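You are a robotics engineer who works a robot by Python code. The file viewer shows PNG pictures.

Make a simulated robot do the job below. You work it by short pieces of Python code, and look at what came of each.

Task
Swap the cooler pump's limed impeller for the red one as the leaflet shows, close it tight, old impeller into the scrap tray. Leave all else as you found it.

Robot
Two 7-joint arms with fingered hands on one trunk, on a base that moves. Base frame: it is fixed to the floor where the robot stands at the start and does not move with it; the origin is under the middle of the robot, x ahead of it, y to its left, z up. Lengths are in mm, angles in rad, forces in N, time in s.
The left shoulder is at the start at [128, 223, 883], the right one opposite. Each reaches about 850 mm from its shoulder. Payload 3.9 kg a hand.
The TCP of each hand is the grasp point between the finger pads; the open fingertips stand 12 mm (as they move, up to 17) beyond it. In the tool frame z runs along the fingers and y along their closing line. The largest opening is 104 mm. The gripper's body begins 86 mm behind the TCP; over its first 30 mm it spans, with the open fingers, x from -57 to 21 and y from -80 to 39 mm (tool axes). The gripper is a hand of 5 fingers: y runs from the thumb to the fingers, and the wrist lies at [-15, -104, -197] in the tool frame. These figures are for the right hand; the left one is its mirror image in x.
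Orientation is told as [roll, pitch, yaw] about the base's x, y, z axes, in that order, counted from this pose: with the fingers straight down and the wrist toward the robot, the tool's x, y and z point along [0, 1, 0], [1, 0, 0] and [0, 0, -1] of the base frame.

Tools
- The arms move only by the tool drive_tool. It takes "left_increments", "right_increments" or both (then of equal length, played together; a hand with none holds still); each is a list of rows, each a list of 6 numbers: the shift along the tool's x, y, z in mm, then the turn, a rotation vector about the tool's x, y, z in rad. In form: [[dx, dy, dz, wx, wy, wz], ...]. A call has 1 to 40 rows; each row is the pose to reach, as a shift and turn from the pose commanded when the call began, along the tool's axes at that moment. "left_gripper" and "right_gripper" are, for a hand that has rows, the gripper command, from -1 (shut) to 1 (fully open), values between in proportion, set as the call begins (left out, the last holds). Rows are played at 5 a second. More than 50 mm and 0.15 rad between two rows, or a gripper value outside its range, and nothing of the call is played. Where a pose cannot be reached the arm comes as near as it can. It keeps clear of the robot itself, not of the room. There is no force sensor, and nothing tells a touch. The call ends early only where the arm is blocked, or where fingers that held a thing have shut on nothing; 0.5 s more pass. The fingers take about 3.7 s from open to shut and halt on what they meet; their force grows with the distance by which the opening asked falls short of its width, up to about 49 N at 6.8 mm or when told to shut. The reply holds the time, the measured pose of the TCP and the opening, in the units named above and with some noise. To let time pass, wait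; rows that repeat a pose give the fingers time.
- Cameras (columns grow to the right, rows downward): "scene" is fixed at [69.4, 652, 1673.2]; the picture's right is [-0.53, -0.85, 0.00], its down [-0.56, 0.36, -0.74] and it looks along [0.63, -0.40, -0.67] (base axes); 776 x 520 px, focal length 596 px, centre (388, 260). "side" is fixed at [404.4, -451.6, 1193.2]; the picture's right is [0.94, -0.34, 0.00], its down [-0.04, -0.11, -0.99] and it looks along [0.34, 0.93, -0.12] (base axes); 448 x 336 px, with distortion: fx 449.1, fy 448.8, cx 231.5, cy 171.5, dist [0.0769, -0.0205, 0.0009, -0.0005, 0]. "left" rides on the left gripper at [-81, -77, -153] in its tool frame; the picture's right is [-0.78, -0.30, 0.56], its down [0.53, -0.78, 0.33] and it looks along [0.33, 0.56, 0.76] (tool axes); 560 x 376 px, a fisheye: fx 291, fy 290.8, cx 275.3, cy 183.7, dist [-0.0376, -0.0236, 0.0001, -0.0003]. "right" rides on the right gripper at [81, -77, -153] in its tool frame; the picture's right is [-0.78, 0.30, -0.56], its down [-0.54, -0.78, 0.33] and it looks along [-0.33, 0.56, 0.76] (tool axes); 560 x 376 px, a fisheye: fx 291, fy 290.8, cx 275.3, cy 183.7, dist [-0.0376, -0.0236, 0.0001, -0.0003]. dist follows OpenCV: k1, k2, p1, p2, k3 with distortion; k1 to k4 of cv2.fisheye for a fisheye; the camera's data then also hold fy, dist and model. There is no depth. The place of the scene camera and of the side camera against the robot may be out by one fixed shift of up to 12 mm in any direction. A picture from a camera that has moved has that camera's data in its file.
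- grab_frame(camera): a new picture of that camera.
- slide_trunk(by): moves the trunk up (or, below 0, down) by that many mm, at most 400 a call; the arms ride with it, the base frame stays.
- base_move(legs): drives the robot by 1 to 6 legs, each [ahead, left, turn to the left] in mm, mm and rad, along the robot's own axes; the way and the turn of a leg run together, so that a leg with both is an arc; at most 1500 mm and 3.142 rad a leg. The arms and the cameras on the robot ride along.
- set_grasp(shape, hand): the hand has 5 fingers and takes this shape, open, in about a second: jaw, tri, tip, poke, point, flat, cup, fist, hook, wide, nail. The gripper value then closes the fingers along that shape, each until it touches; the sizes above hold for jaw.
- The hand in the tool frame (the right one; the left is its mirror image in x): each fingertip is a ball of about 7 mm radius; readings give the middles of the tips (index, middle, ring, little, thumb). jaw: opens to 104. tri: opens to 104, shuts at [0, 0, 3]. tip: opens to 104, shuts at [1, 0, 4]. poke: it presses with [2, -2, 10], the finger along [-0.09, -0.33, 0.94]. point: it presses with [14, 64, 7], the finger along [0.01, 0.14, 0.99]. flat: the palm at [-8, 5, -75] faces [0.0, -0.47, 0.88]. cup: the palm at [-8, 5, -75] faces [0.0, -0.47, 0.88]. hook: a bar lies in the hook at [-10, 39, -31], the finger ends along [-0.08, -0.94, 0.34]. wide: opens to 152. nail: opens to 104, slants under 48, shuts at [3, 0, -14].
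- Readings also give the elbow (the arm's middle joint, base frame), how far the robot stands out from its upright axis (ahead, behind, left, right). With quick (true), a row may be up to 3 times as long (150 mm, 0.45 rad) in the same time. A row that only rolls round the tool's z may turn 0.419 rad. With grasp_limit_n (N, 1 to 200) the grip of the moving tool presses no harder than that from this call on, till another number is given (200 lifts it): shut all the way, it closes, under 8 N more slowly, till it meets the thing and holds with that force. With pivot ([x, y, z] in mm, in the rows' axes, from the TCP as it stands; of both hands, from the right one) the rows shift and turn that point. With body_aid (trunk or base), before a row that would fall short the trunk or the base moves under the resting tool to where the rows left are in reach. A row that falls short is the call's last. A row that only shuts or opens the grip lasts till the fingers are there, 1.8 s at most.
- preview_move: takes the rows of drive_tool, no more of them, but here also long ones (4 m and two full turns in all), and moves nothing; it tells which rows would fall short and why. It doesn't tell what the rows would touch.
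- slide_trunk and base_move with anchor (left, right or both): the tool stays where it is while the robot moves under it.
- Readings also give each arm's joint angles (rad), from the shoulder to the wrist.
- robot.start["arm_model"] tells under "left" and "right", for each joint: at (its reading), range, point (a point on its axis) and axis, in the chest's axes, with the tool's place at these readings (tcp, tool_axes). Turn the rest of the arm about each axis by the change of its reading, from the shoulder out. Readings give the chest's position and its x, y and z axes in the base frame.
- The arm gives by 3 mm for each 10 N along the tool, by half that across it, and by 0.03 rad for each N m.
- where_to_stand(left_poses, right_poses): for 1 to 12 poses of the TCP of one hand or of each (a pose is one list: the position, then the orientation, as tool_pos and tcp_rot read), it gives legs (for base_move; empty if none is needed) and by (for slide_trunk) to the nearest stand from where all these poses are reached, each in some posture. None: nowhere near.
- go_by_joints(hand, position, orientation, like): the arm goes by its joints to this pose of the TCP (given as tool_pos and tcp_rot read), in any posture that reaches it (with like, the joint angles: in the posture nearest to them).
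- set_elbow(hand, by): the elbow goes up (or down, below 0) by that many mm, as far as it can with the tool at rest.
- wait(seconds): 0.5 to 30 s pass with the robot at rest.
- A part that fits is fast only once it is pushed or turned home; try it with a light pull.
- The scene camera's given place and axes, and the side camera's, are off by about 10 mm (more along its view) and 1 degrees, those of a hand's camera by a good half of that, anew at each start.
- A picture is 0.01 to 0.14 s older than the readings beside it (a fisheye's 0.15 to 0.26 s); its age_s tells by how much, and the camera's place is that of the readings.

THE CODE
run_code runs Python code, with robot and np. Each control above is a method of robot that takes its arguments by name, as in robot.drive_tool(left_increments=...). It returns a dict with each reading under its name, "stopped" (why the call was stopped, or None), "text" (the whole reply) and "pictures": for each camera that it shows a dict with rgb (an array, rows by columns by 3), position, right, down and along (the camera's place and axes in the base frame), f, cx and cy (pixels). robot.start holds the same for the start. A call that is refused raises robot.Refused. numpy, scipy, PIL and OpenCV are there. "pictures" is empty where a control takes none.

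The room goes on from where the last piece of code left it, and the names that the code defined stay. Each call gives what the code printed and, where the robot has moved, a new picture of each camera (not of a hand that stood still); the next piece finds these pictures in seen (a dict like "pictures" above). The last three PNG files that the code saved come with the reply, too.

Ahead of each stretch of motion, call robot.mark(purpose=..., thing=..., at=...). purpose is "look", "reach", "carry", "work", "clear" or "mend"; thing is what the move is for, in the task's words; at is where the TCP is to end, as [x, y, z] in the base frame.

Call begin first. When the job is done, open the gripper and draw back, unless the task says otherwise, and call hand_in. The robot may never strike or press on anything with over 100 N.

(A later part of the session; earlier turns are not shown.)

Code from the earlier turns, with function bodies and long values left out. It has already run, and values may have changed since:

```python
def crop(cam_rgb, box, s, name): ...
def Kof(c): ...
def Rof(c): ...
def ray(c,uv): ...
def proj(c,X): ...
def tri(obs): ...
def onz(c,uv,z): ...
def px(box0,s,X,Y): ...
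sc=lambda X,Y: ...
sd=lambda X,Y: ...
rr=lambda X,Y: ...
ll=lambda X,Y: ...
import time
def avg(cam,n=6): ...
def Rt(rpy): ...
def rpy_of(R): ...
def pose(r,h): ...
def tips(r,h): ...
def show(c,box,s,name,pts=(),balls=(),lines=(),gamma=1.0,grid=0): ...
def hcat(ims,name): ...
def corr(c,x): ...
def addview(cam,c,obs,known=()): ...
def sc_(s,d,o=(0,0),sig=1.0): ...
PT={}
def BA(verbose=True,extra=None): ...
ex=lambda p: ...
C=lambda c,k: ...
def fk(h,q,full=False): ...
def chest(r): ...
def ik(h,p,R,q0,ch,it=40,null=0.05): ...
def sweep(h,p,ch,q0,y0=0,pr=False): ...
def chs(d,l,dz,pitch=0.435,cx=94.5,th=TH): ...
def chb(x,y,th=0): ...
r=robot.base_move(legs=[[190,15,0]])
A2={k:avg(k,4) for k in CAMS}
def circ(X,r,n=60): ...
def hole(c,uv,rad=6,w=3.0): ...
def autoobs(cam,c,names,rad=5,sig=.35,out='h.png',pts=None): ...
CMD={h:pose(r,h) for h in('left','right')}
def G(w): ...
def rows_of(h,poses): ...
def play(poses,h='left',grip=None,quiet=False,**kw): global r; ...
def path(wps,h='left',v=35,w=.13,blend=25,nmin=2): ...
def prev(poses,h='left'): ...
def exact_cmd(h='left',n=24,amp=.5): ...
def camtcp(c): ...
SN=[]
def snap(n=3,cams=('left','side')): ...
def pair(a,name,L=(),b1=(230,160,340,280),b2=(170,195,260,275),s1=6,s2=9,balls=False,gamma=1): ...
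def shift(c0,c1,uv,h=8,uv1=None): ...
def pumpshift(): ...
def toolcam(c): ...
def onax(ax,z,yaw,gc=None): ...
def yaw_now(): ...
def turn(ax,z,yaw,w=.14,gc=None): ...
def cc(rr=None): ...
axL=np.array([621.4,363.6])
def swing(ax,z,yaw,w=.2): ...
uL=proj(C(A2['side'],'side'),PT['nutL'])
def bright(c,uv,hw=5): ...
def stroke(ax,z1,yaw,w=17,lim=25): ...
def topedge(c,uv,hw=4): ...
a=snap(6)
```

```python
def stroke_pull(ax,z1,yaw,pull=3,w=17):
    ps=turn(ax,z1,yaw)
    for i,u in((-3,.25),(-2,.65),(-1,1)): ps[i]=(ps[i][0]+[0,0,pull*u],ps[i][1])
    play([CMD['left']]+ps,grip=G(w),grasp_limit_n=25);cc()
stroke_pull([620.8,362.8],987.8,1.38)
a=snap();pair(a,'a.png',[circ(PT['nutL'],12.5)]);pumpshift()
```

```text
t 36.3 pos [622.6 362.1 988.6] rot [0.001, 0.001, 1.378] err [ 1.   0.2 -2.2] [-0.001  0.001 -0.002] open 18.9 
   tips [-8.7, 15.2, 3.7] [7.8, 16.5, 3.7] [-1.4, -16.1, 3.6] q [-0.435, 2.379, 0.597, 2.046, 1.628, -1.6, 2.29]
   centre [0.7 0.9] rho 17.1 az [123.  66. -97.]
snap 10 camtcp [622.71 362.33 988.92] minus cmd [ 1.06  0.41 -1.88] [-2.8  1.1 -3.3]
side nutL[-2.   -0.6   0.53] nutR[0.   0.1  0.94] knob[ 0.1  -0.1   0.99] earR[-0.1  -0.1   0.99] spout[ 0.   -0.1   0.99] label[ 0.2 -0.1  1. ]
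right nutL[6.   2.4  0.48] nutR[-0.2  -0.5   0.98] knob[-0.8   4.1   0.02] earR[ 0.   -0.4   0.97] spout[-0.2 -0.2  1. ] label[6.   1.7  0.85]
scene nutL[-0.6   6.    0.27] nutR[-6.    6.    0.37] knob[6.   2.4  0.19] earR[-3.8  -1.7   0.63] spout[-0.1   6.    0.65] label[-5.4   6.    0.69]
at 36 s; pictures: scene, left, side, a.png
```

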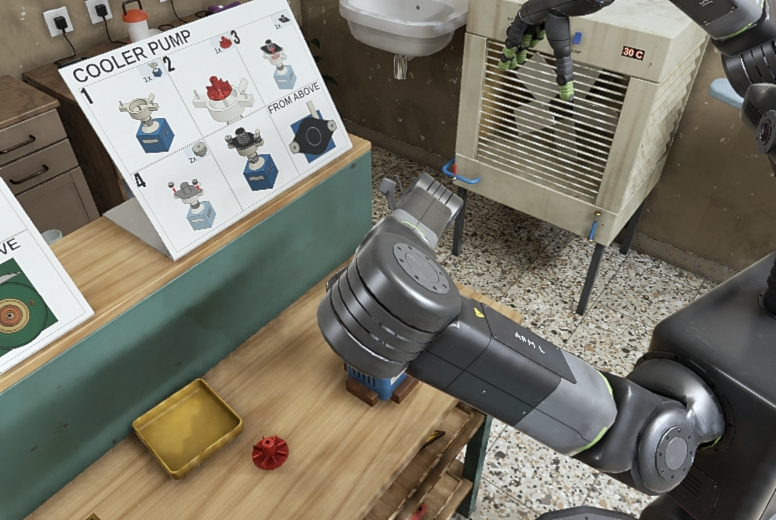

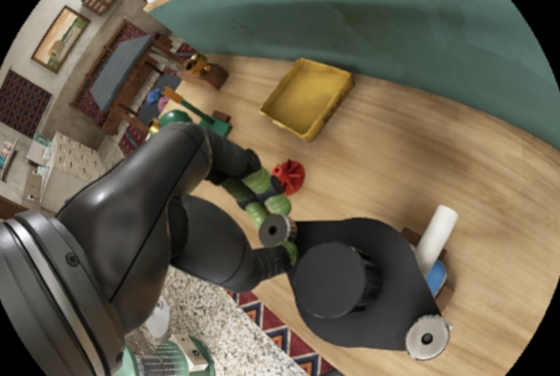

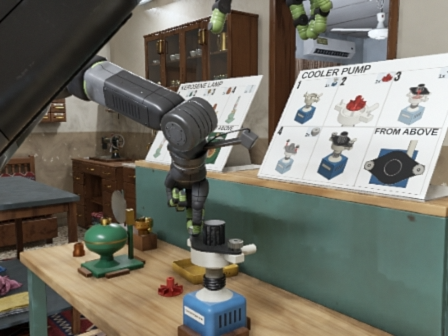

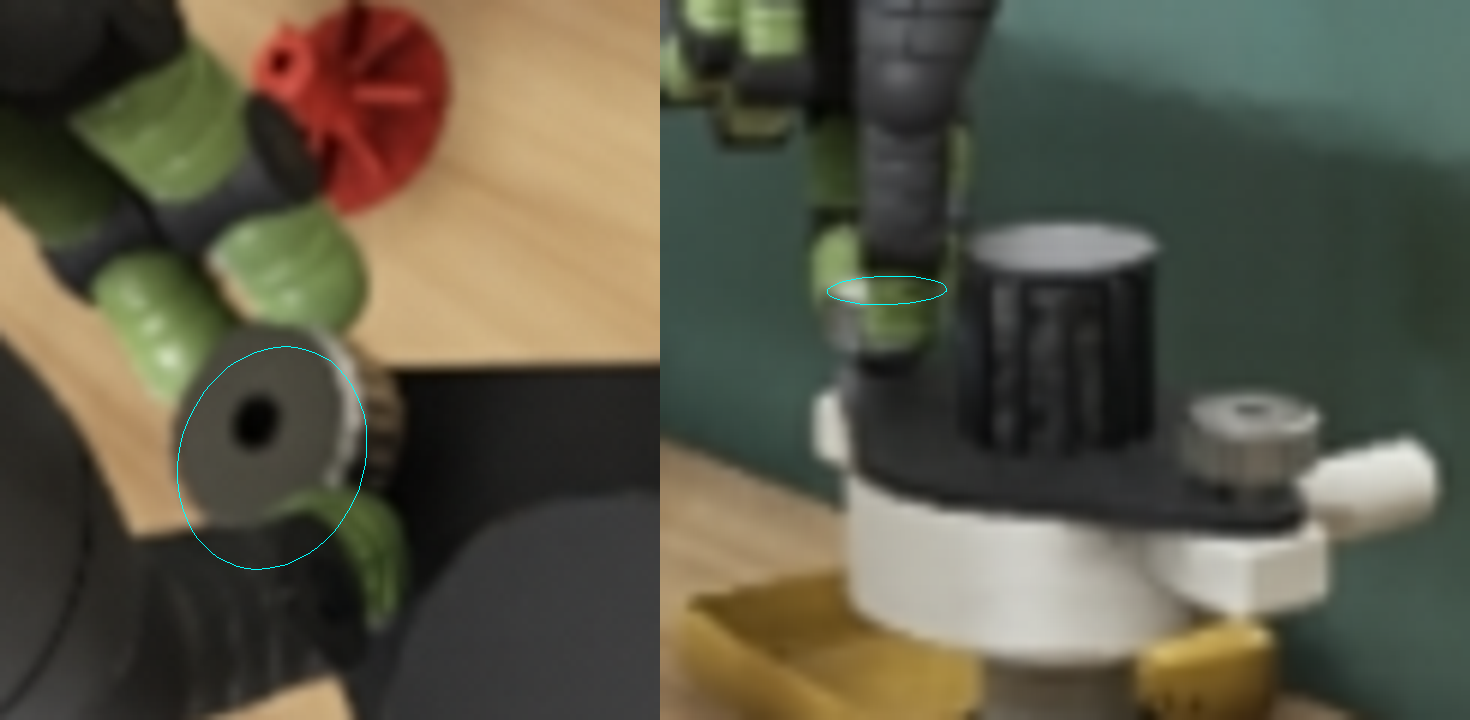

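```python
axL=np.array([621.0,363.2]);zL=987.6;nL=3
def cycleL():
    global zL,nL,a
    play([CMD['left']]+swing(axL,zL,-.5),grip=G(34),quiet=True)
    s=avg('side',4);print('nut height px',topedge(s,uL))
    zL+=.4;nL+=1
    stroke_pull([620.8,362.8],zL,1.38,pull=3.5)
    a=snap();pair(a,'a.png',[circ(PT['nutL'],12.5)])
    d=CMD['left'][0][2]-(camtcp(a['left'])[0][2]+r['left_tool_pos'][2])/2;print('stroke',nL,'short',d);return d
if cycleL()>1.2: cycleL()
```

```text
t 39.9 pos [620.4 364.8 987.8] rot [0.0, -0.001, -0.502] err [0.5 2.1 0.2] [-0.    -0.001 -0.002] open 33.6 
nut height px 226.99
t 44.1 pos [621.5 363.3 986.8] rot [-0.003, -0.001, 1.374] err [-0.1  1.4 -4.7] [ 0.    -0.003 -0.006] open 19.5 
   tips [-8.3, 16.4, 3.4] [9.3, 15.6, 2.6] [0.4, -14.6, 2.3] q [-0.433, 2.374, 0.6, 2.049, 1.623, -1.602, 2.29]
   centre [-0.1  2. ] rho 16.6 az [119.  55. -88.]
snap 11 camtcp [622.38 360.75 987.7 ] minus cmd [ 0.73 -1.17 -3.8 ] [-0.1 -2.9 -6.3]
stroke 4 short 4.251110337613454
t 47.7 pos [620.4 362.5 989.5] rot [0.001, 0.0, -0.5] err [ 0.5 -0.2  1.5] [ 0.001 -0.     0.   ] open 33.4 
nut height px 226.76
t 52.1 pos [622.2 362.1 988. ] rot [0.0, -0.005, 1.379] err [ 0.6  0.2 -3.9] [ 0.005 -0.001 -0.001] open 17.1 
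   tips [-8.5, 15.1, 3.7] [9.1, 17.1, 3.9] [0.4, -17.3, 2.7] q [-0.435, 2.381, 0.597, 2.044, 1.627, -1.602, 2.29]
   centre [2.1 0.6] rho 18.0 az [126.  67. -95.]
snap 12 camtcp [621.66 362.48 989.02] minus cmd [ 0.01  0.56 -2.88] [ 5.1 -0.5 -2.3]
stroke 5 short 3.3881251965334513
at 52 s; pictures: scene, side, a.png
```

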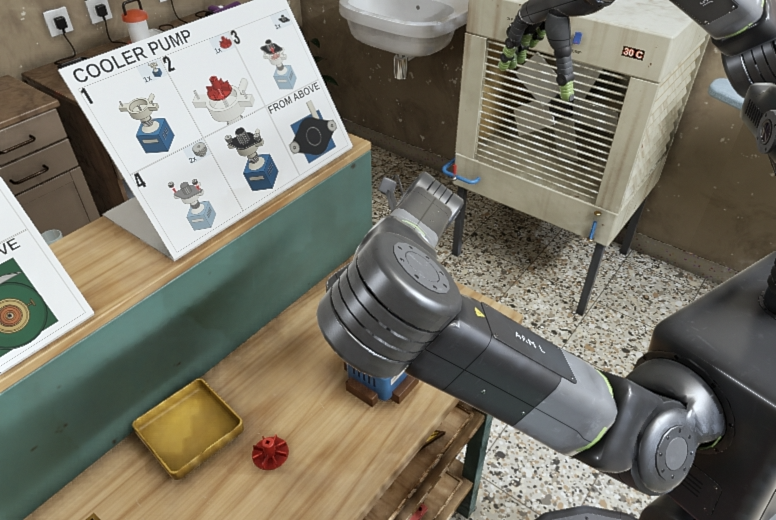

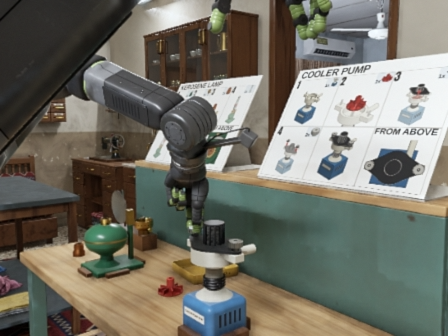

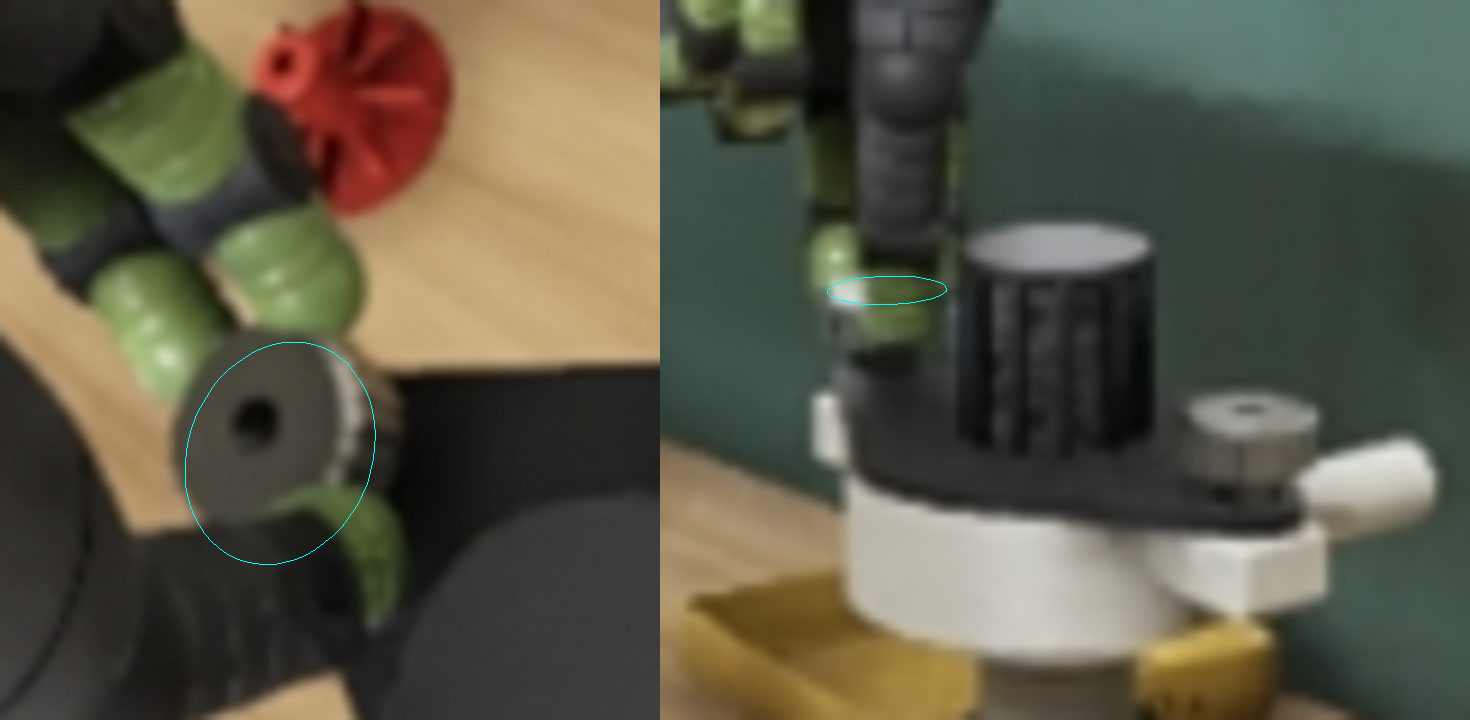

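```python
def cycleL():
    global zL,nL,a
    play([CMD['left']]+swing(axL,zL,-.5,.22),grip=G(34),quiet=True)
    s=avg('side',4);print('nut height px',topedge(s,uL))
    zL+=.28;nL+=1
    stroke_pull([620.8,362.8],zL,1.42,pull=3)
    a=snap();pair(a,'a.png',[circ(PT['nutL'],12.5)])
    d=CMD['left'][0][2]-(camtcp(a['left'])[0][2]+r['left_tool_pos'][2])/2;print('stroke',nL,'short',d);return d
for i in range(2):
    if cycleL()<1.5 or r['stopped']: break
```

```text
t 55.5 pos [620.1 364.2 988.8] rot [-0.001, 0.002, -0.505] err [0.2 1.5 0.4] [ 0.     0.002 -0.005] open 34.8 
nut height px 226.82
t 59.9 pos [619.4 362.1 989.7] rot [0.003, 0.003, 1.419] err [-2.3  0.1 -2. ] [-0.003  0.003 -0.001] open 17.5 
   tips [-7.9, 17.0, 3.5] [8.9, 14.9, 3.9] [0.1, -16.8, 3.0] q [-0.428, 2.398, 0.585, 2.026, 1.66, -1.604, 2.311]
   centre [-1.4  0.7] rho 17.6 az [112.  54. -85.]
snap 13 camtcp [621.05 362.07 988.9 ] minus cmd [-0.64  0.11 -2.78] [-0.3  2.  -1.8]
stroke 6 short 2.378613436562773
t 63.3 pos [620.8 362.4 989.9] rot [-0.003, 0.0, -0.503] err [ 0.9 -0.3  1.2] [-0.003  0.001 -0.003] open 34.7 
nut height px 226.54
t 67.7 pos [622.6 362.2 990.1] rot [-0.004, 0.001, 1.422] err [ 0.9  0.2 -1.9] [-0.002 -0.004  0.002] open 17.6 
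   tips [-9.3, 14.4, 4.0] [9.4, 16.2, 4.1] [0.0, -16.0, 2.8] q [-0.435, 2.398, 0.59, 2.026, 1.655, -1.606, 2.316]
   centre [1.4 1.1] rho 17.1 az [129.  62. -95.]
snap 14 camtcp [622.28 362.42 990.6 ] minus cmd [ 0.6   0.46 -1.36] [-0.7 -1.9  1.1]
stroke 7 short 1.608972139564571
at 68 s; pictures: scene, side, a.png
```

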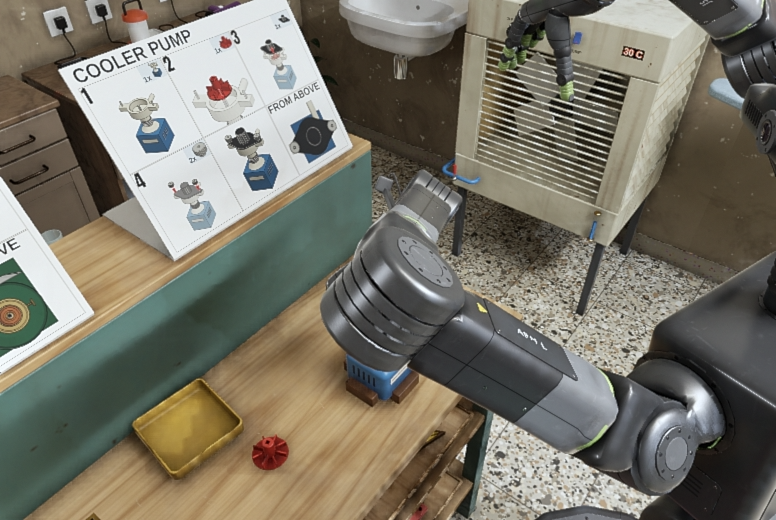

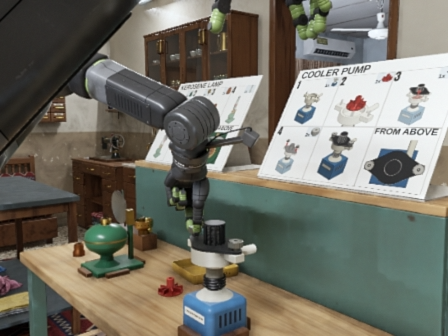

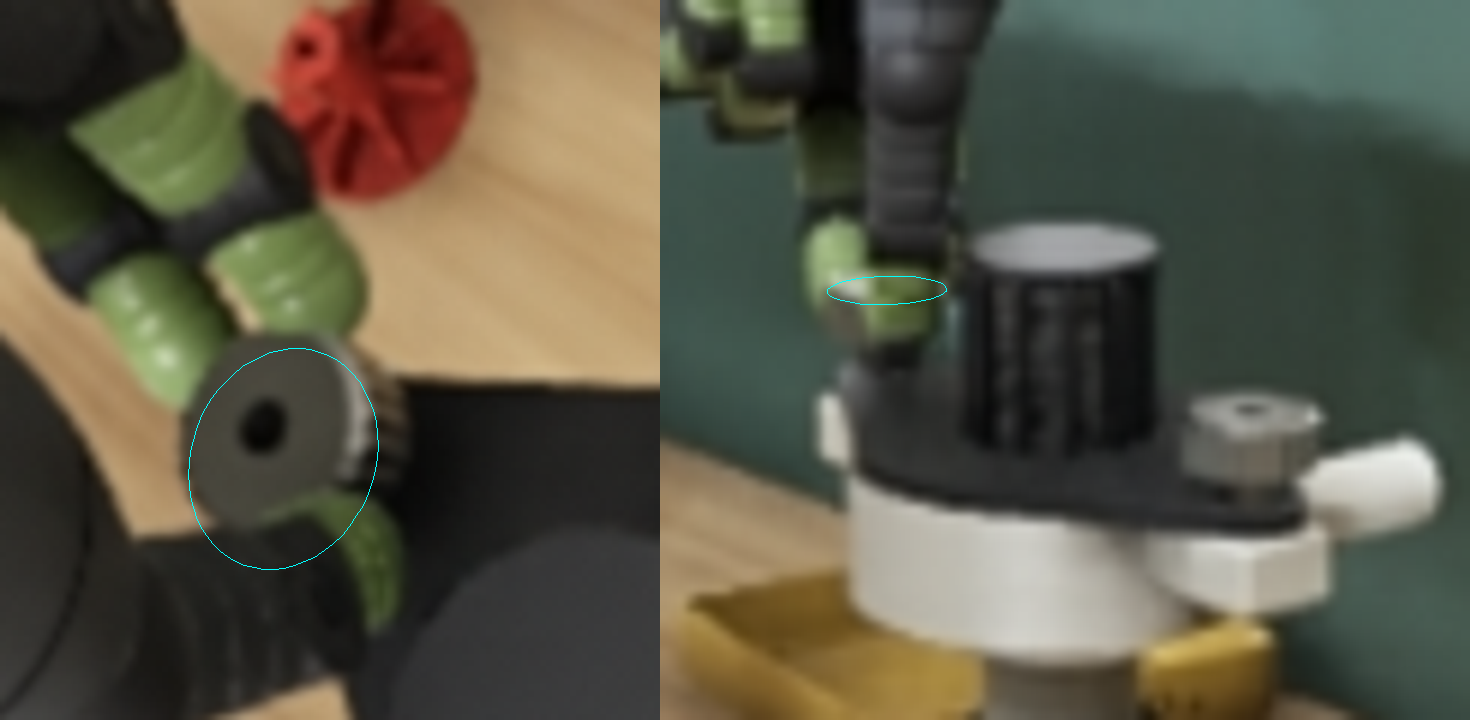

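```python
p,R=CMD['left']
play([(p+[-.3,0,2],R),(p+[-.5,0,4],R)]);cc()
a=snap();pair(a,'a.png',[circ(PT['nutL'],12.5)]);pumpshift()
```

```text
t 68.6 pos [620.7 363.  992.8] rot [-0.004, 0.001, 1.417] err [-0.5  1.  -3.2] [-0.002 -0.004 -0.003] open 15.9 
   tips [-9.7, 14.1, 3.9] [9.3, 17.0, 3.2] [-0.8, -17.4, 3.2] q [-0.426, 2.395, 0.588, 2.032, 1.656, -1.607, 2.313]
   centre [2.1 0.4] rho 18.1 az [131.  67. -99.]
snap 15 camtcp [621.47 360.68 990.51] minus cmd [ 0.28 -1.28 -5.45] [-1.3 -1.1 -1.2]
side nutL[-2.7  -2.2   0.59] nutR[0.5  0.   0.95] knob[ 0.4  -0.2   0.99] earR[0.3  0.   0.99] spout[ 0.2  -0.1   0.99] label[ 0.1  -0.2   0.99]
right nutL[ 6.   -2.1   0.42] nutR[-0.1  -0.4   0.97] knob[ 1.1  -0.2   0.07] earR[-0.1  -0.4   0.95] spout[-0.2 -0.2  1. ] label[6.   1.8  0.88]
scene nutL[5.   0.7  0.26] nutR[-5.3 -1.7  0.5] knob[5.6  0.   0.16] earR[ 6.  -3.8  0.6] spout[5.   1.   0.67] label[-3.9   4.1   0.88]
at 69 s; pictures: scene, side, a.png
```

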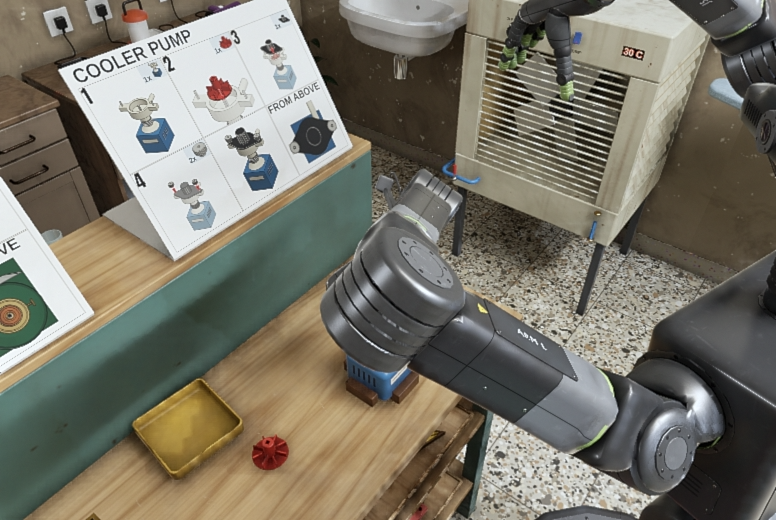

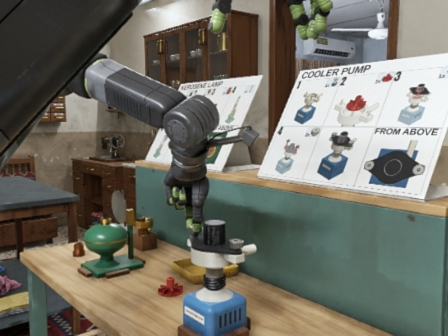

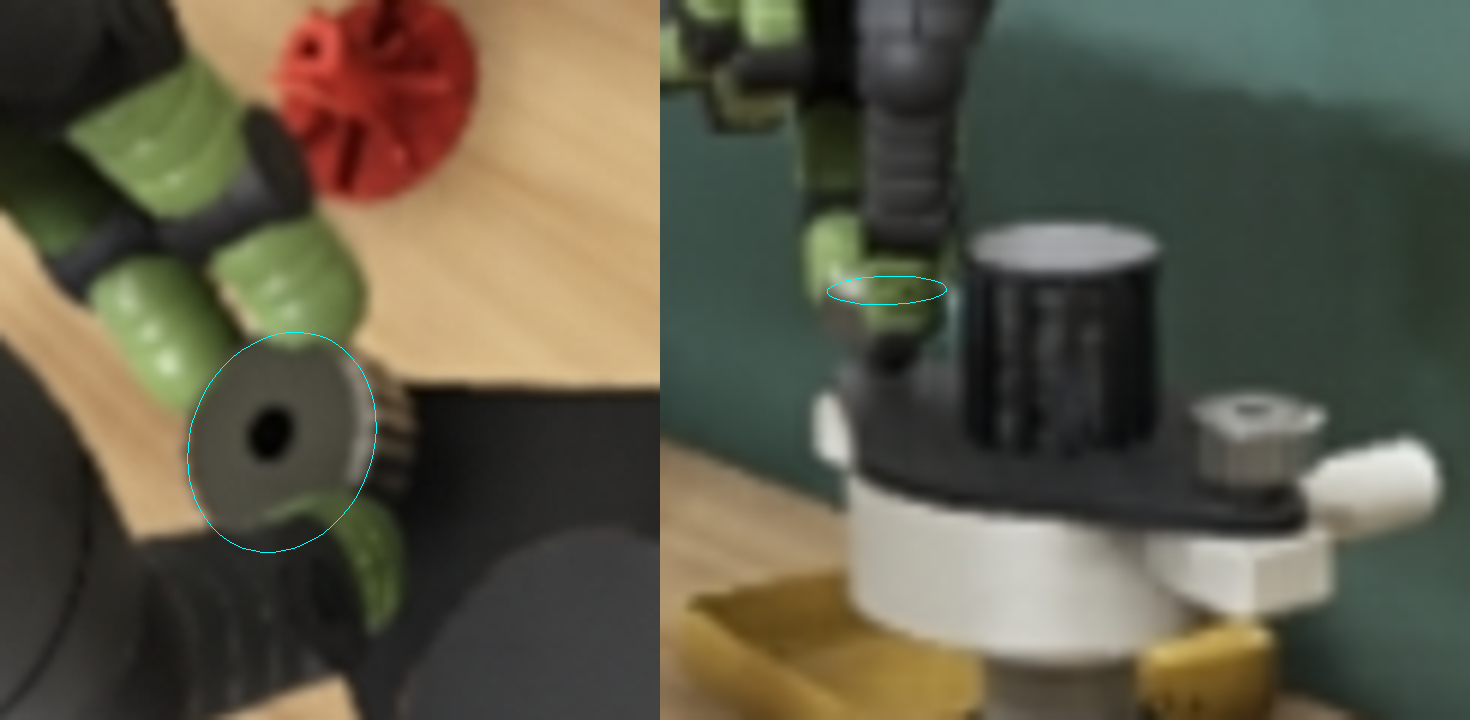

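```python
def relL(a):
    s1=shift(SN[14]['left'],a['left'],(273,230),6);s2=shift(SN[14]['left'],a['left'],(424,343),8)
    return s1,s2
for i in(13,14,15): print(relL(SN[i]))
for i in range(3):
    d=cycleL();print(relL(a))
    if d<1.2 or r['stopped']: break
```

```text
(array([ 1.3 , -1.7 ,  0.99]), array([ 2.6 , -1.2 ,  0.99]))
(array([0., 0., 1.]), array([0., 0., 1.]))
(array([1.2 , 1.  , 0.99]), array([ 2.5 , -1.3 ,  0.99]))
t 72.2 pos [620.  363.8 989.2] rot [0.001, 0.0, -0.504] err [0.1 1.1 0.2] [ 0.001 -0.    -0.004] open 35.3 
nut height px 226.24
t 76.7 pos [622.4 362.2 990.9] rot [-0.001, 0.002, 1.422] err [ 0.7  0.2 -1.3] [-0.002 -0.001  0.002] open 18.1 
   tips [-9.4, 14.8, 4.0] [8.6, 16.1, 3.7] [-0.5, -17.0, 3.4] q [-0.428, 2.403, 0.583, 2.026, 1.662, -1.6, 2.316]
   centre [0.7 0.5] rho 17.5 az [125.  63. -94.]
snap 16 camtcp [622.61 360.85 989.87] minus cmd [ 0.93 -1.11 -2.37] [-3.9 -2.6  2.1]
stroke 8 short 1.8558009921360963
(array([-0.5 ,  0.1 ,  0.93]), array([ 1.6 , -1.2 ,  0.99]))
t 80.2 pos [620.1 362.2 989.3] rot [0.0, 0.0, -0.507] err [ 0.2 -0.5  0.1] [ 0.     0.    -0.007] open 34.8 
nut height px 226.09
t 84.8 pos [621.3 362.3 992.4] rot [0.0, -0.004, 1.417] err [-0.4  0.3 -0.1] [ 0.004 -0.001 -0.003] open 17.5 
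   tips [-9.1, 13.6, 4.2] [8.1, 14.7, 4.7] [0.5, -18.7, 2.9] q [-0.419, 2.402, 0.579, 2.03, 1.66, -1.602, 2.307]
   centre [ 0.5 -1.1] rho 17.6 az [123.  64. -90.]
snap 17 camtcp [620.85 362.27 990.9 ] minus cmd [-0.83  0.31 -1.62] [ 4.7 -0.4 -6.7]
stroke 9 short 0.8716446890117595
(array([0.3 , 2.  , 0.99]), array([ 4.2 , -1.8 ,  0.99]))
at 85 s; pictures: scene, side, a.png
```

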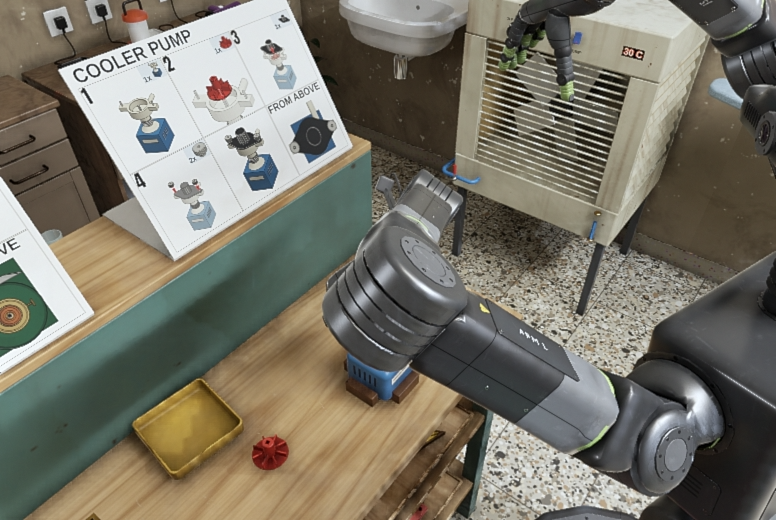

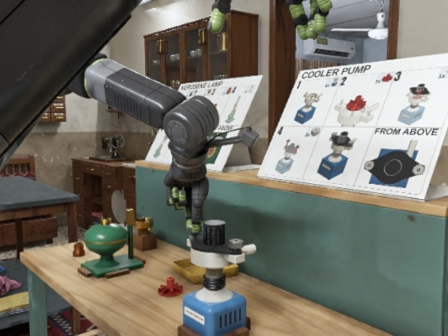

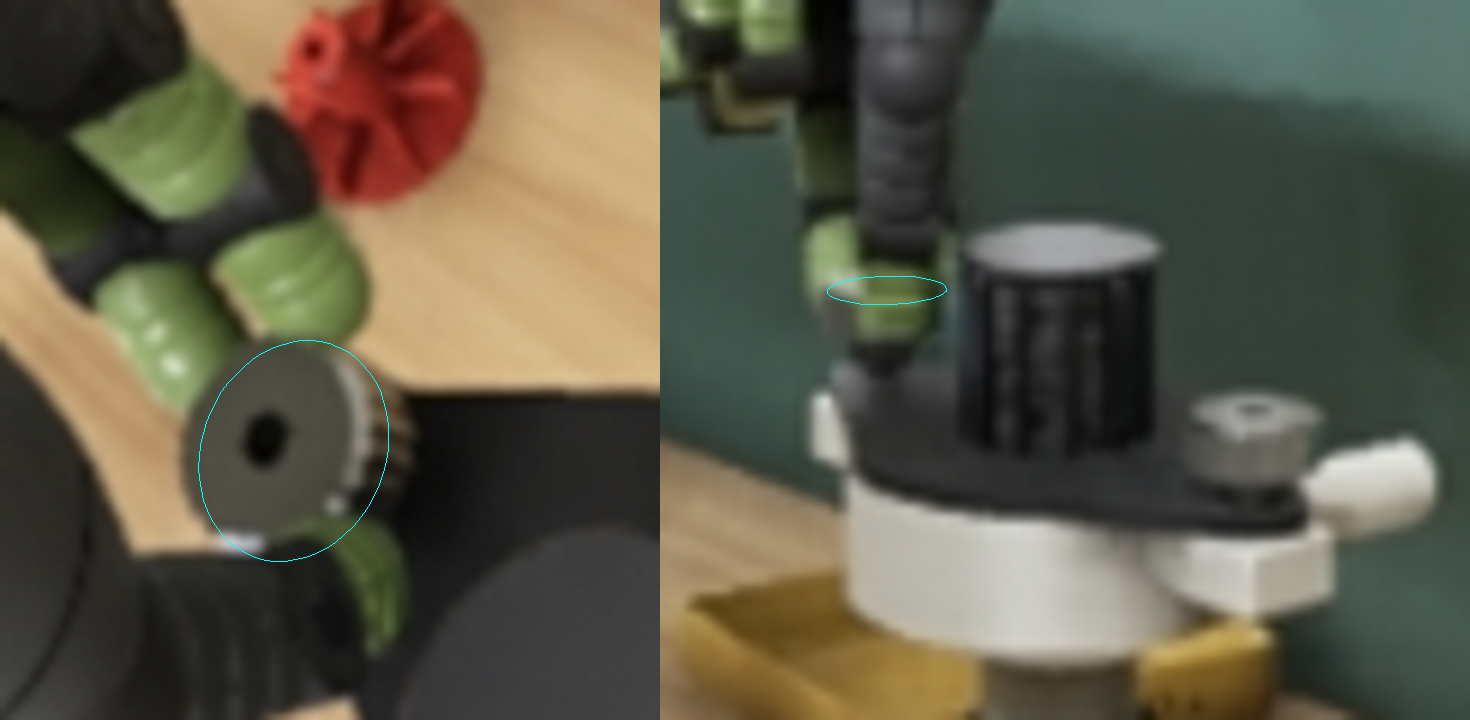

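```python
def sliver(c):
    g=c['rgb'].astype(float)[216:232,189:192,2].mean(1);w=np.clip(g-110,0,None);return round(float((w*np.arange(216,232)).sum()/w.sum()),2)
ids=[6,8,10,11,12,13,14,15,16,17]
print([sliver(SN[i]['side']) for i in ids],sliver(A2['side']))
hcat([show(SN[i]['side'],(182,212,208,248),12,None,gamma=.6) for i in(6,12,14,16,17)],'a.png')
```

```text
[227.21, 226.63, 226.56, 226.31, 226.74, 226.56, 225.49, 225.96, 225.71, 225.77] 227.52
at 85 s; pictures: a.png
```

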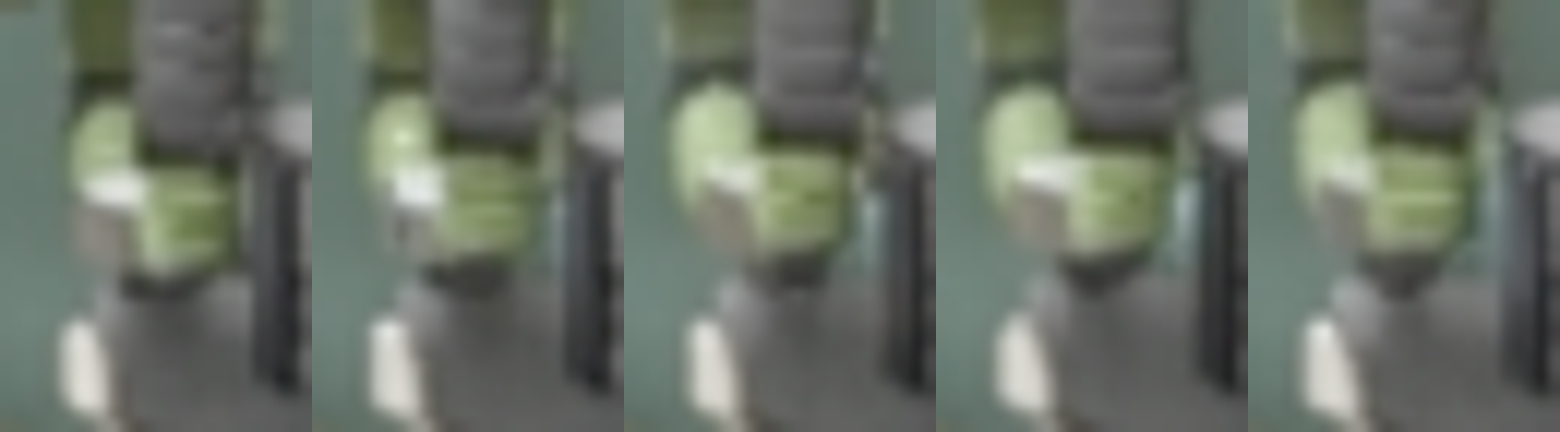

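```python
HL=[]
def cycleL():
    global zL,nL,a
    play([CMD['left']]+swing(axL,zL,-.5,.22),grip=G(34),quiet=True)
    s=avg('side',4);h=topedge(s,uL);HL.append((nL,h,s))
    zL+=.3;nL+=1
    stroke_pull([621,362.8],zL,1.42,pull=4,w=16.5)
    a=snap();pair(a,'a.png',[circ(PT['nutL'],12.5)])
    d=CMD['left'][0][2]-(camtcp(a['left'])[0][2]+r['left_tool_pos'][2])/2;e=sliver(a['side'])
    print('stroke',nL,'rest before',h,'pulled',e,'short',round(d,1));return h-e,d
for i in range(3):
    e,d=cycleL()
    if e>1.1 or d<.8 or r['stopped']: break
hcat([show(s,(182,212,208,248),12,None,gamma=.6) for s in [SN[0]['side']]+[x[2] for x in HL[-4:]]],'b.png')
```

```text
t 88.2 pos [620.8 362.4 990.3] rot [0.0, 0.002, -0.499] err [ 0.9 -0.3  0.8] [0.001 0.002 0.001] open 33.6 
t 92.5 pos [622.5 362.4 992.5] rot [-0.003, -0.005, 1.416] err [ 0.6  0.4 -1.3] [ 0.004 -0.004 -0.004] open 18.7 
   tips [-9.2, 14.4, 3.6] [9.1, 15.7, 2.8] [0.1, -17.4, 3.3] q [-0.436, 2.389, 0.606, 2.028, 1.651, -1.623, 2.313]
   centre [1.  0.1] rho 17.5 az [126.  63. -93.]
snap 18 camtcp [622.52 362.43 991.77] minus cmd [ 0.64  0.47 -2.05] [ 3.  -1.4 -2.6]
stroke 10 rest before 226.13 pulled 224.98 short 1.7
at 93 s; pictures: scene, side, a.png, b.png
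```

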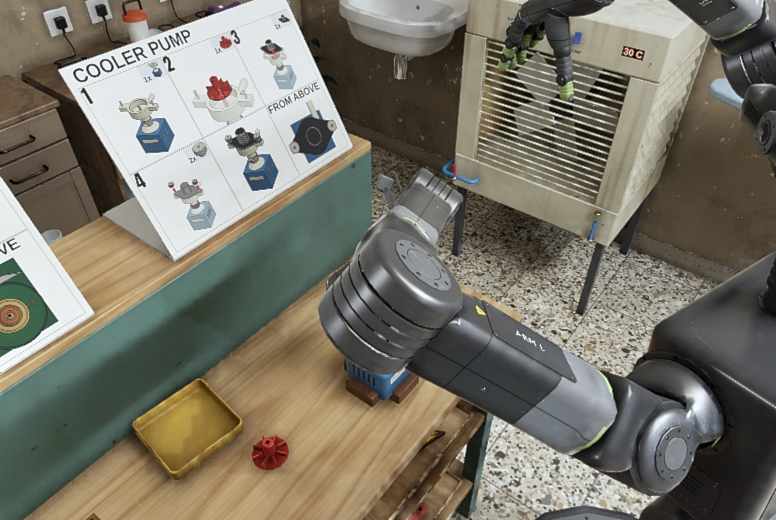

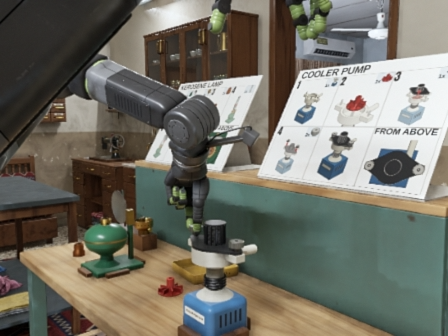

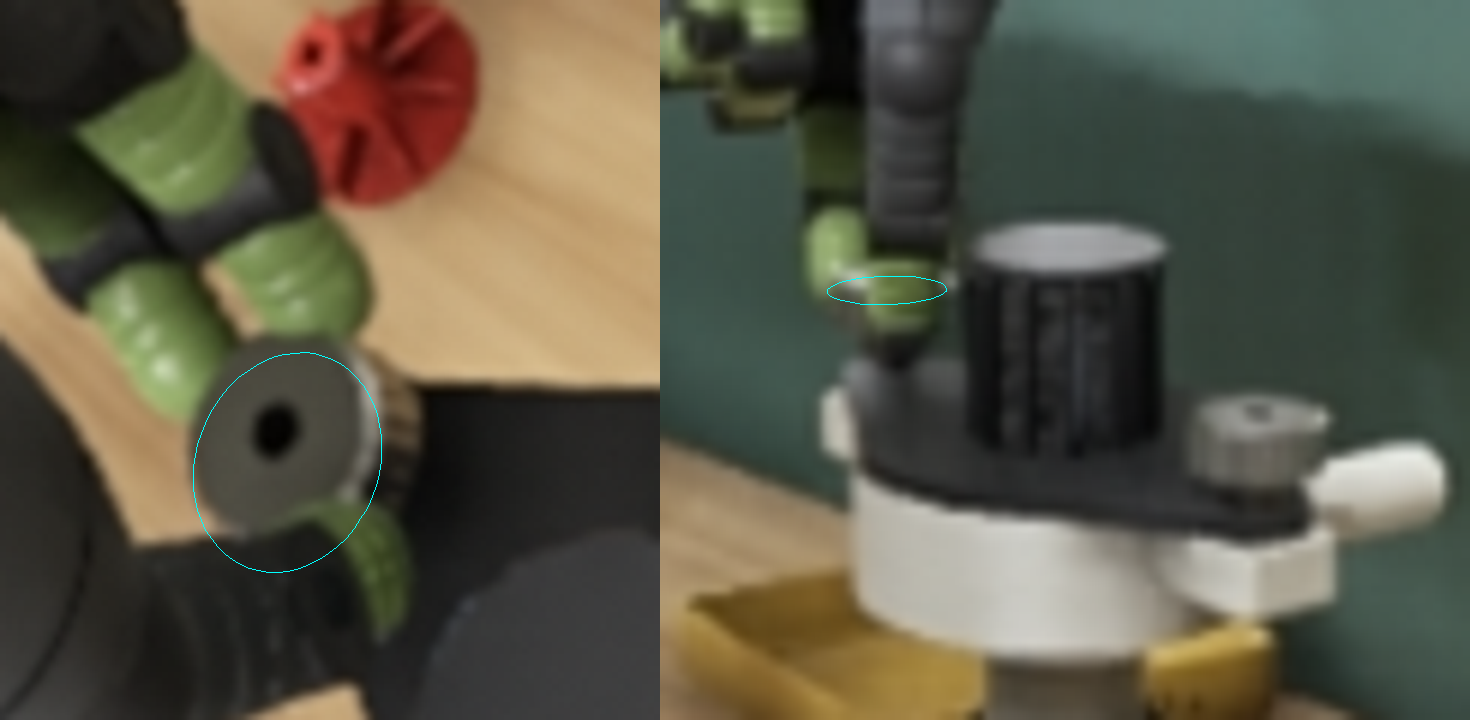

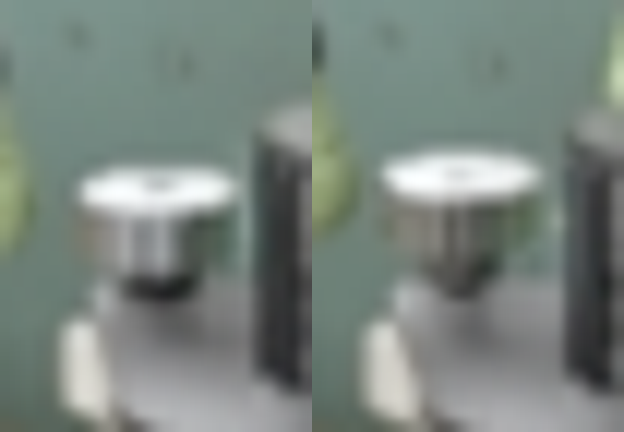

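```python
uE=(188,242)
def cycleL(pull=3):
    global zL,nL,a
    play([CMD['left']]+swing(axL,zL,-.5,.22),grip=G(34),quiet=True)
    s=avg('side',4);h=topedge(s,uL);HL.append((nL,h,s))
    zL+=.3;nL+=1
    stroke_pull([620.7,362.8],zL,1.42,pull=pull,w=16.5)
    a=snap();pair(a,'a.png',[circ(PT['nutL'],12.5)])
    d=CMD['left'][0][2]-(camtcp(a['left'])[0][2]+r['left_tool_pos'][2])/2;e=sliver(a['side']);ear=shift(s,a['side'],uE,4)
    print('stroke',nL,'rest before',h,'pulled',e,'ear',ear,'short',round(d,1));return h-e+ear[1],d
for i in range(3):
    e,d=cycleL()
    if e>1.1 or r['stopped']: break
hcat([show(s,(182,212,208,248),12,None,gamma=.6) for s in [SN[0]['side']]+[x[2] for x in HL[-4:]]],'b.png')
```

```text
t 96.1 pos [619.5 363.2 990.3] rot [-0.005, 0.001, -0.503] err [-0.4  0.5  0.5] [-0.004  0.003 -0.003] open 34.8 
t 100.6 pos [622.4 362.2 991.2] rot [-0.003, -0.001, 1.423] err [ 0.8  0.2 -1.9] [ 0.001 -0.003  0.003] open 18.5 
   tips [-8.9, 13.3, 4.2] [8.5, 17.3, 2.3] [-0.4, -16.5, 1.7] q [-0.435, 2.389, 0.602, 2.026, 1.653, -1.62, 2.316]
   centre [3.2 0.6] rho 17.5 az [ 134.   72. -102.]
snap 19 camtcp [622.85 362.07 989.83] minus cmd [ 1.26  0.11 -3.29] [ 1.7 -1.8  2.6]
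stroke 11 rest before 225.82 pulled 225.5 ear [-0.9  -0.2   0.98] short 2.6
t 104.0 pos [620.2 362.8 990.1] rot [-0.001, -0.002, -0.5] err [ 0.3  0.1 -0. ] [-0.002 -0.001 -0.   ] open 34.3 
t 108.4 pos [623.2 363.3 991.3] rot [-0.002, 0.0, 1.417] err [ 1.6  1.3 -2.1] [-0.    -0.002 -0.003] open 18.9 
   tips [-9.7, 14.6, 4.4] [9.7, 15.6, 3.2] [-0.2, -16.0, 1.5] q [-0.431, 2.395, 0.593, 2.028, 1.653, -1.611, 2.313]
   centre [0.7 1.1] rho 17.1 az [128.  58. -93.]
snap 20 camtcp [623.47 361.73 991.2 ] minus cmd [ 1.88 -0.22 -2.22] [-1.1 -1.5 -6.2]
stroke 12 rest before 225.73 pulled 225.23 ear [ 0.   -0.3   0.97] short 2.2
t 111.8 pos [620.2 362.1 990.5] rot [0.0, -0.005, -0.5] err [ 0.3 -0.6  0.1] [-0.002 -0.004 -0.   ] open 36.1 
t 116.6 pos [621.6 362.6 992.8] rot [-0.001, -0.003, 1.422] err [ 0.   0.6 -0.9] [ 0.003 -0.001  0.002] open 17.3 
   tips [-8.2, 13.7, 4.1] [9.7, 17.1, 4.9] [0.6, -18.1, 3.8] q [-0.424, 2.398, 0.59, 2.028, 1.66, -1.611, 2.313]
   centre [ 3.7 -0.1] rho 18.2 az [ 131.   71. -100.]
snap 21 camtcp [620.38 362.11 990.65] minus cmd [-1.2   0.15 -3.07] [ 2.3  0.5 -0.8]
stroke 13 rest before 225.59 pulled 225.42 ear [-0.5   0.1   0.95] short 2.0
at 117 s; pictures: scene, side, a.png, b.png
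```

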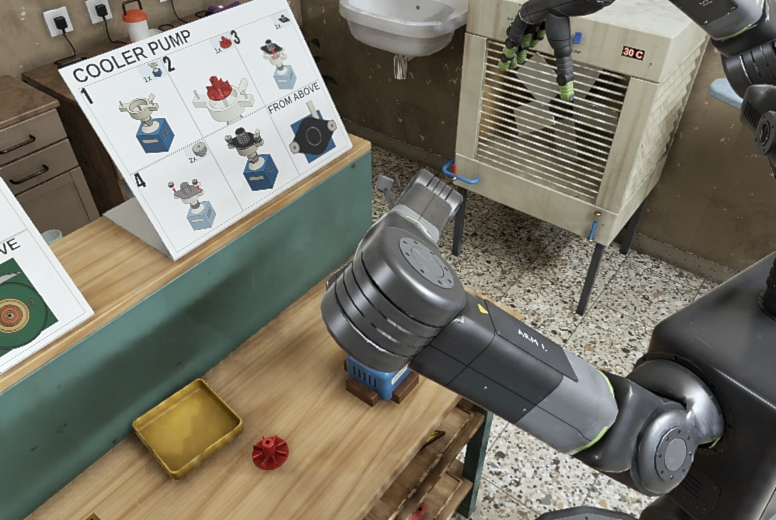

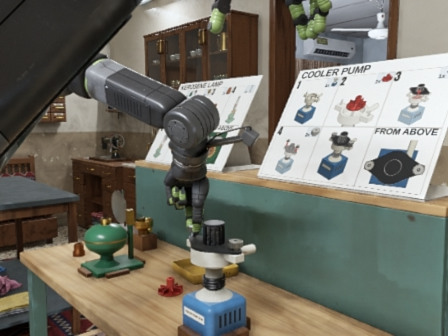

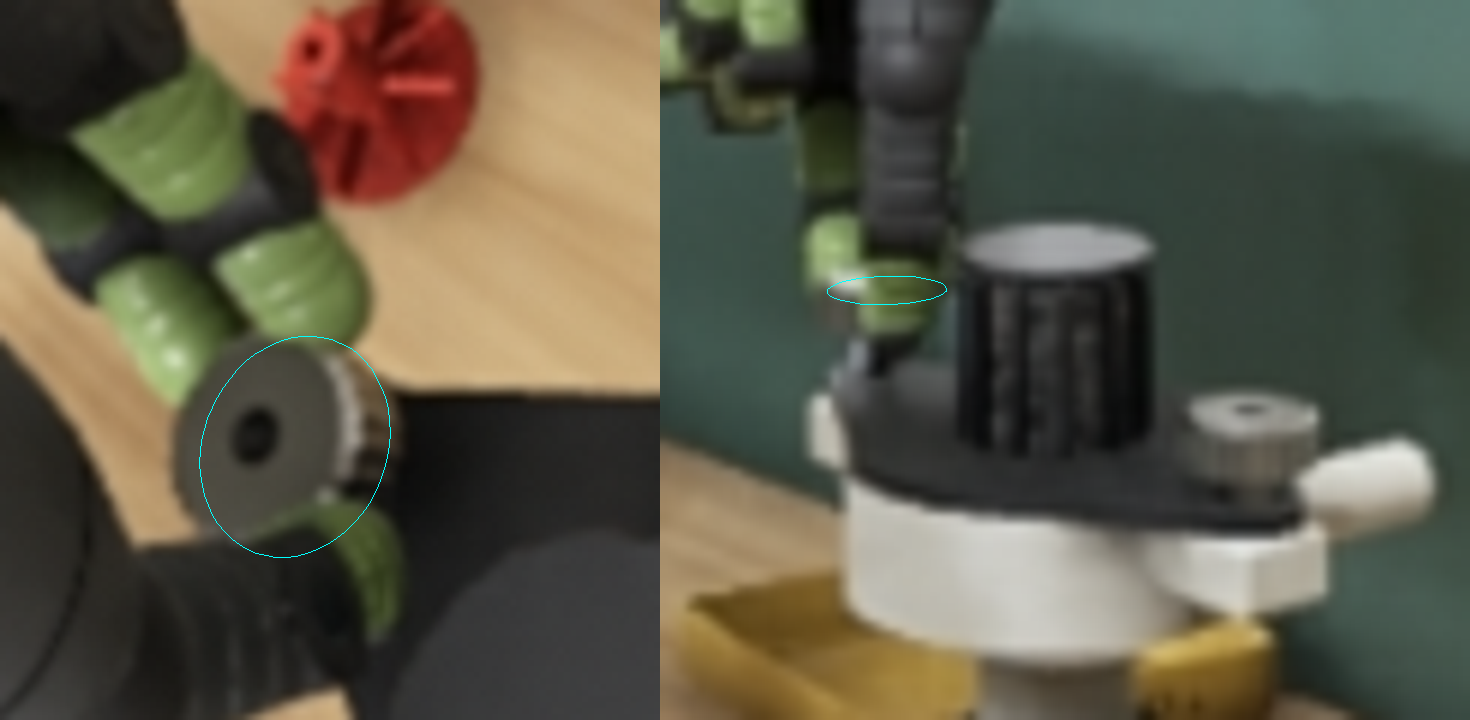

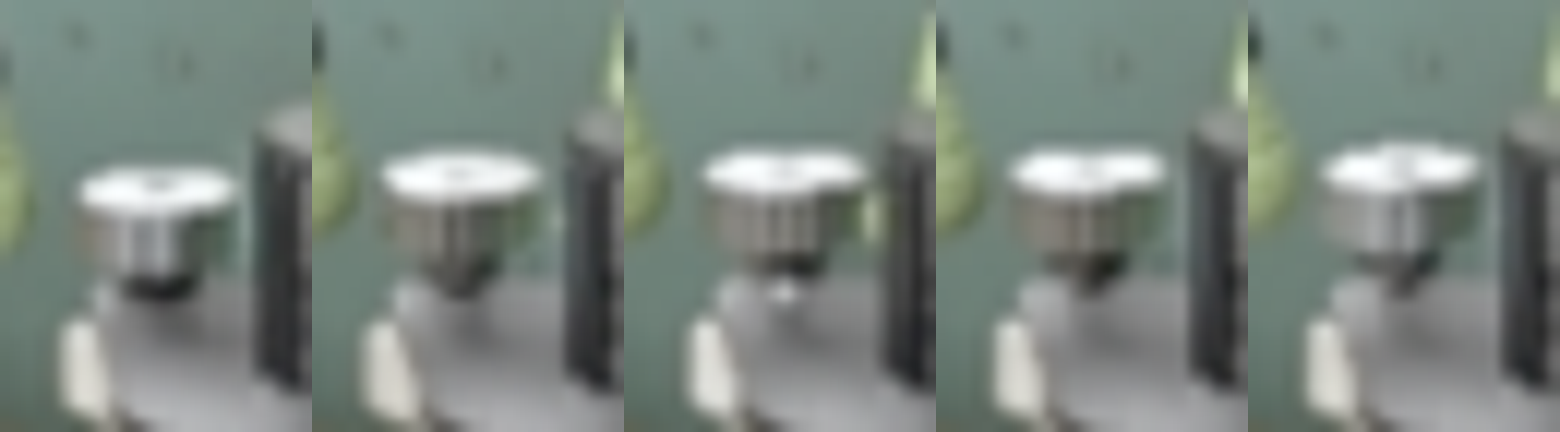

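```python
def roll(ax,z,yaw,w=.25,pull=0,z1=None):
    y0=yaw_now();sg=np.sign(yaw-y0);z1=z if z1 is None else z1
    e=.22 if pull else .11
    n=int(np.ceil((abs(yaw-y0)-.11-e)/w));ys=np.linspace(y0+sg*.11,yaw-sg*e,n+1)
    pm=onax(ax,(z+z1)/2,(y0+yaw)/2)[0];ps=[(pm,Rt([0,0,y])) for y in ys]
    if pull: ps.append(onax(ax,z1+pull*.55,yaw-sg*.08))
    return ps+[onax(ax,z1+pull,yaw)]
import io,contextlib
def cycleL(pull=3,w=.25):
    global zL,nL,a
    buf=io.StringIO()
    with contextlib.redirect_stdout(buf):
        play([CMD['left']]+roll(axL,zL,-.52,w),grip=G(34),quiet=True);st=r['stopped']
        s=avg('side',2);h=topedge(s,(uL[0],uL[1]-nL*.16));HL.append((nL,h,s))
        if not st:
            play([CMD['left']]+roll([621,362.8],zL,1.45,w,pull,zL+.31),grip=G(16.5));zL+=.31;nL+=1;cc()
        a=snap(2);pair(a,'a.png',[circ(PT['nutL'],12.5)])
    d=CMD['left'][0][2]-(camtcp(a['left'])[0][2]+r['left_tool_pos'][2])/2;e=sliver(a['side']);ear=shift(s,a['side'],uE,4)
    print('t',r['t'],'stroke',nL,'rest before',h,'pulled',e,'ear',ear,'short',round(d,1),[l for l in buf.getvalue().split('\n') if 'centre' in l])
    if r['stopped']: print(buf.getvalue())
    return h-e+ear[1],d
t0=time.time()
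for i in range(4):
    e,d=cycleL()
    if e>1.1 or r['stopped']: break
print(time.time()-t0)
hcat([show(s,(182,212,208,248),12,None,gamma=.6) for s in [SN[0]['side']]+[x[2] for x in HL[-4:]]],'b.png')
```

```text
t 123.2 stroke 14 rest before 225.51 pulled 223.18 ear [ 1.   -0.3   0.95] short 0.7 ['   centre [-1.8  1.7] rho 17.0 az [114.  51. -88.]']
6.1448516845703125
at 123 s; pictures: scene, side, a.png, b.png
```

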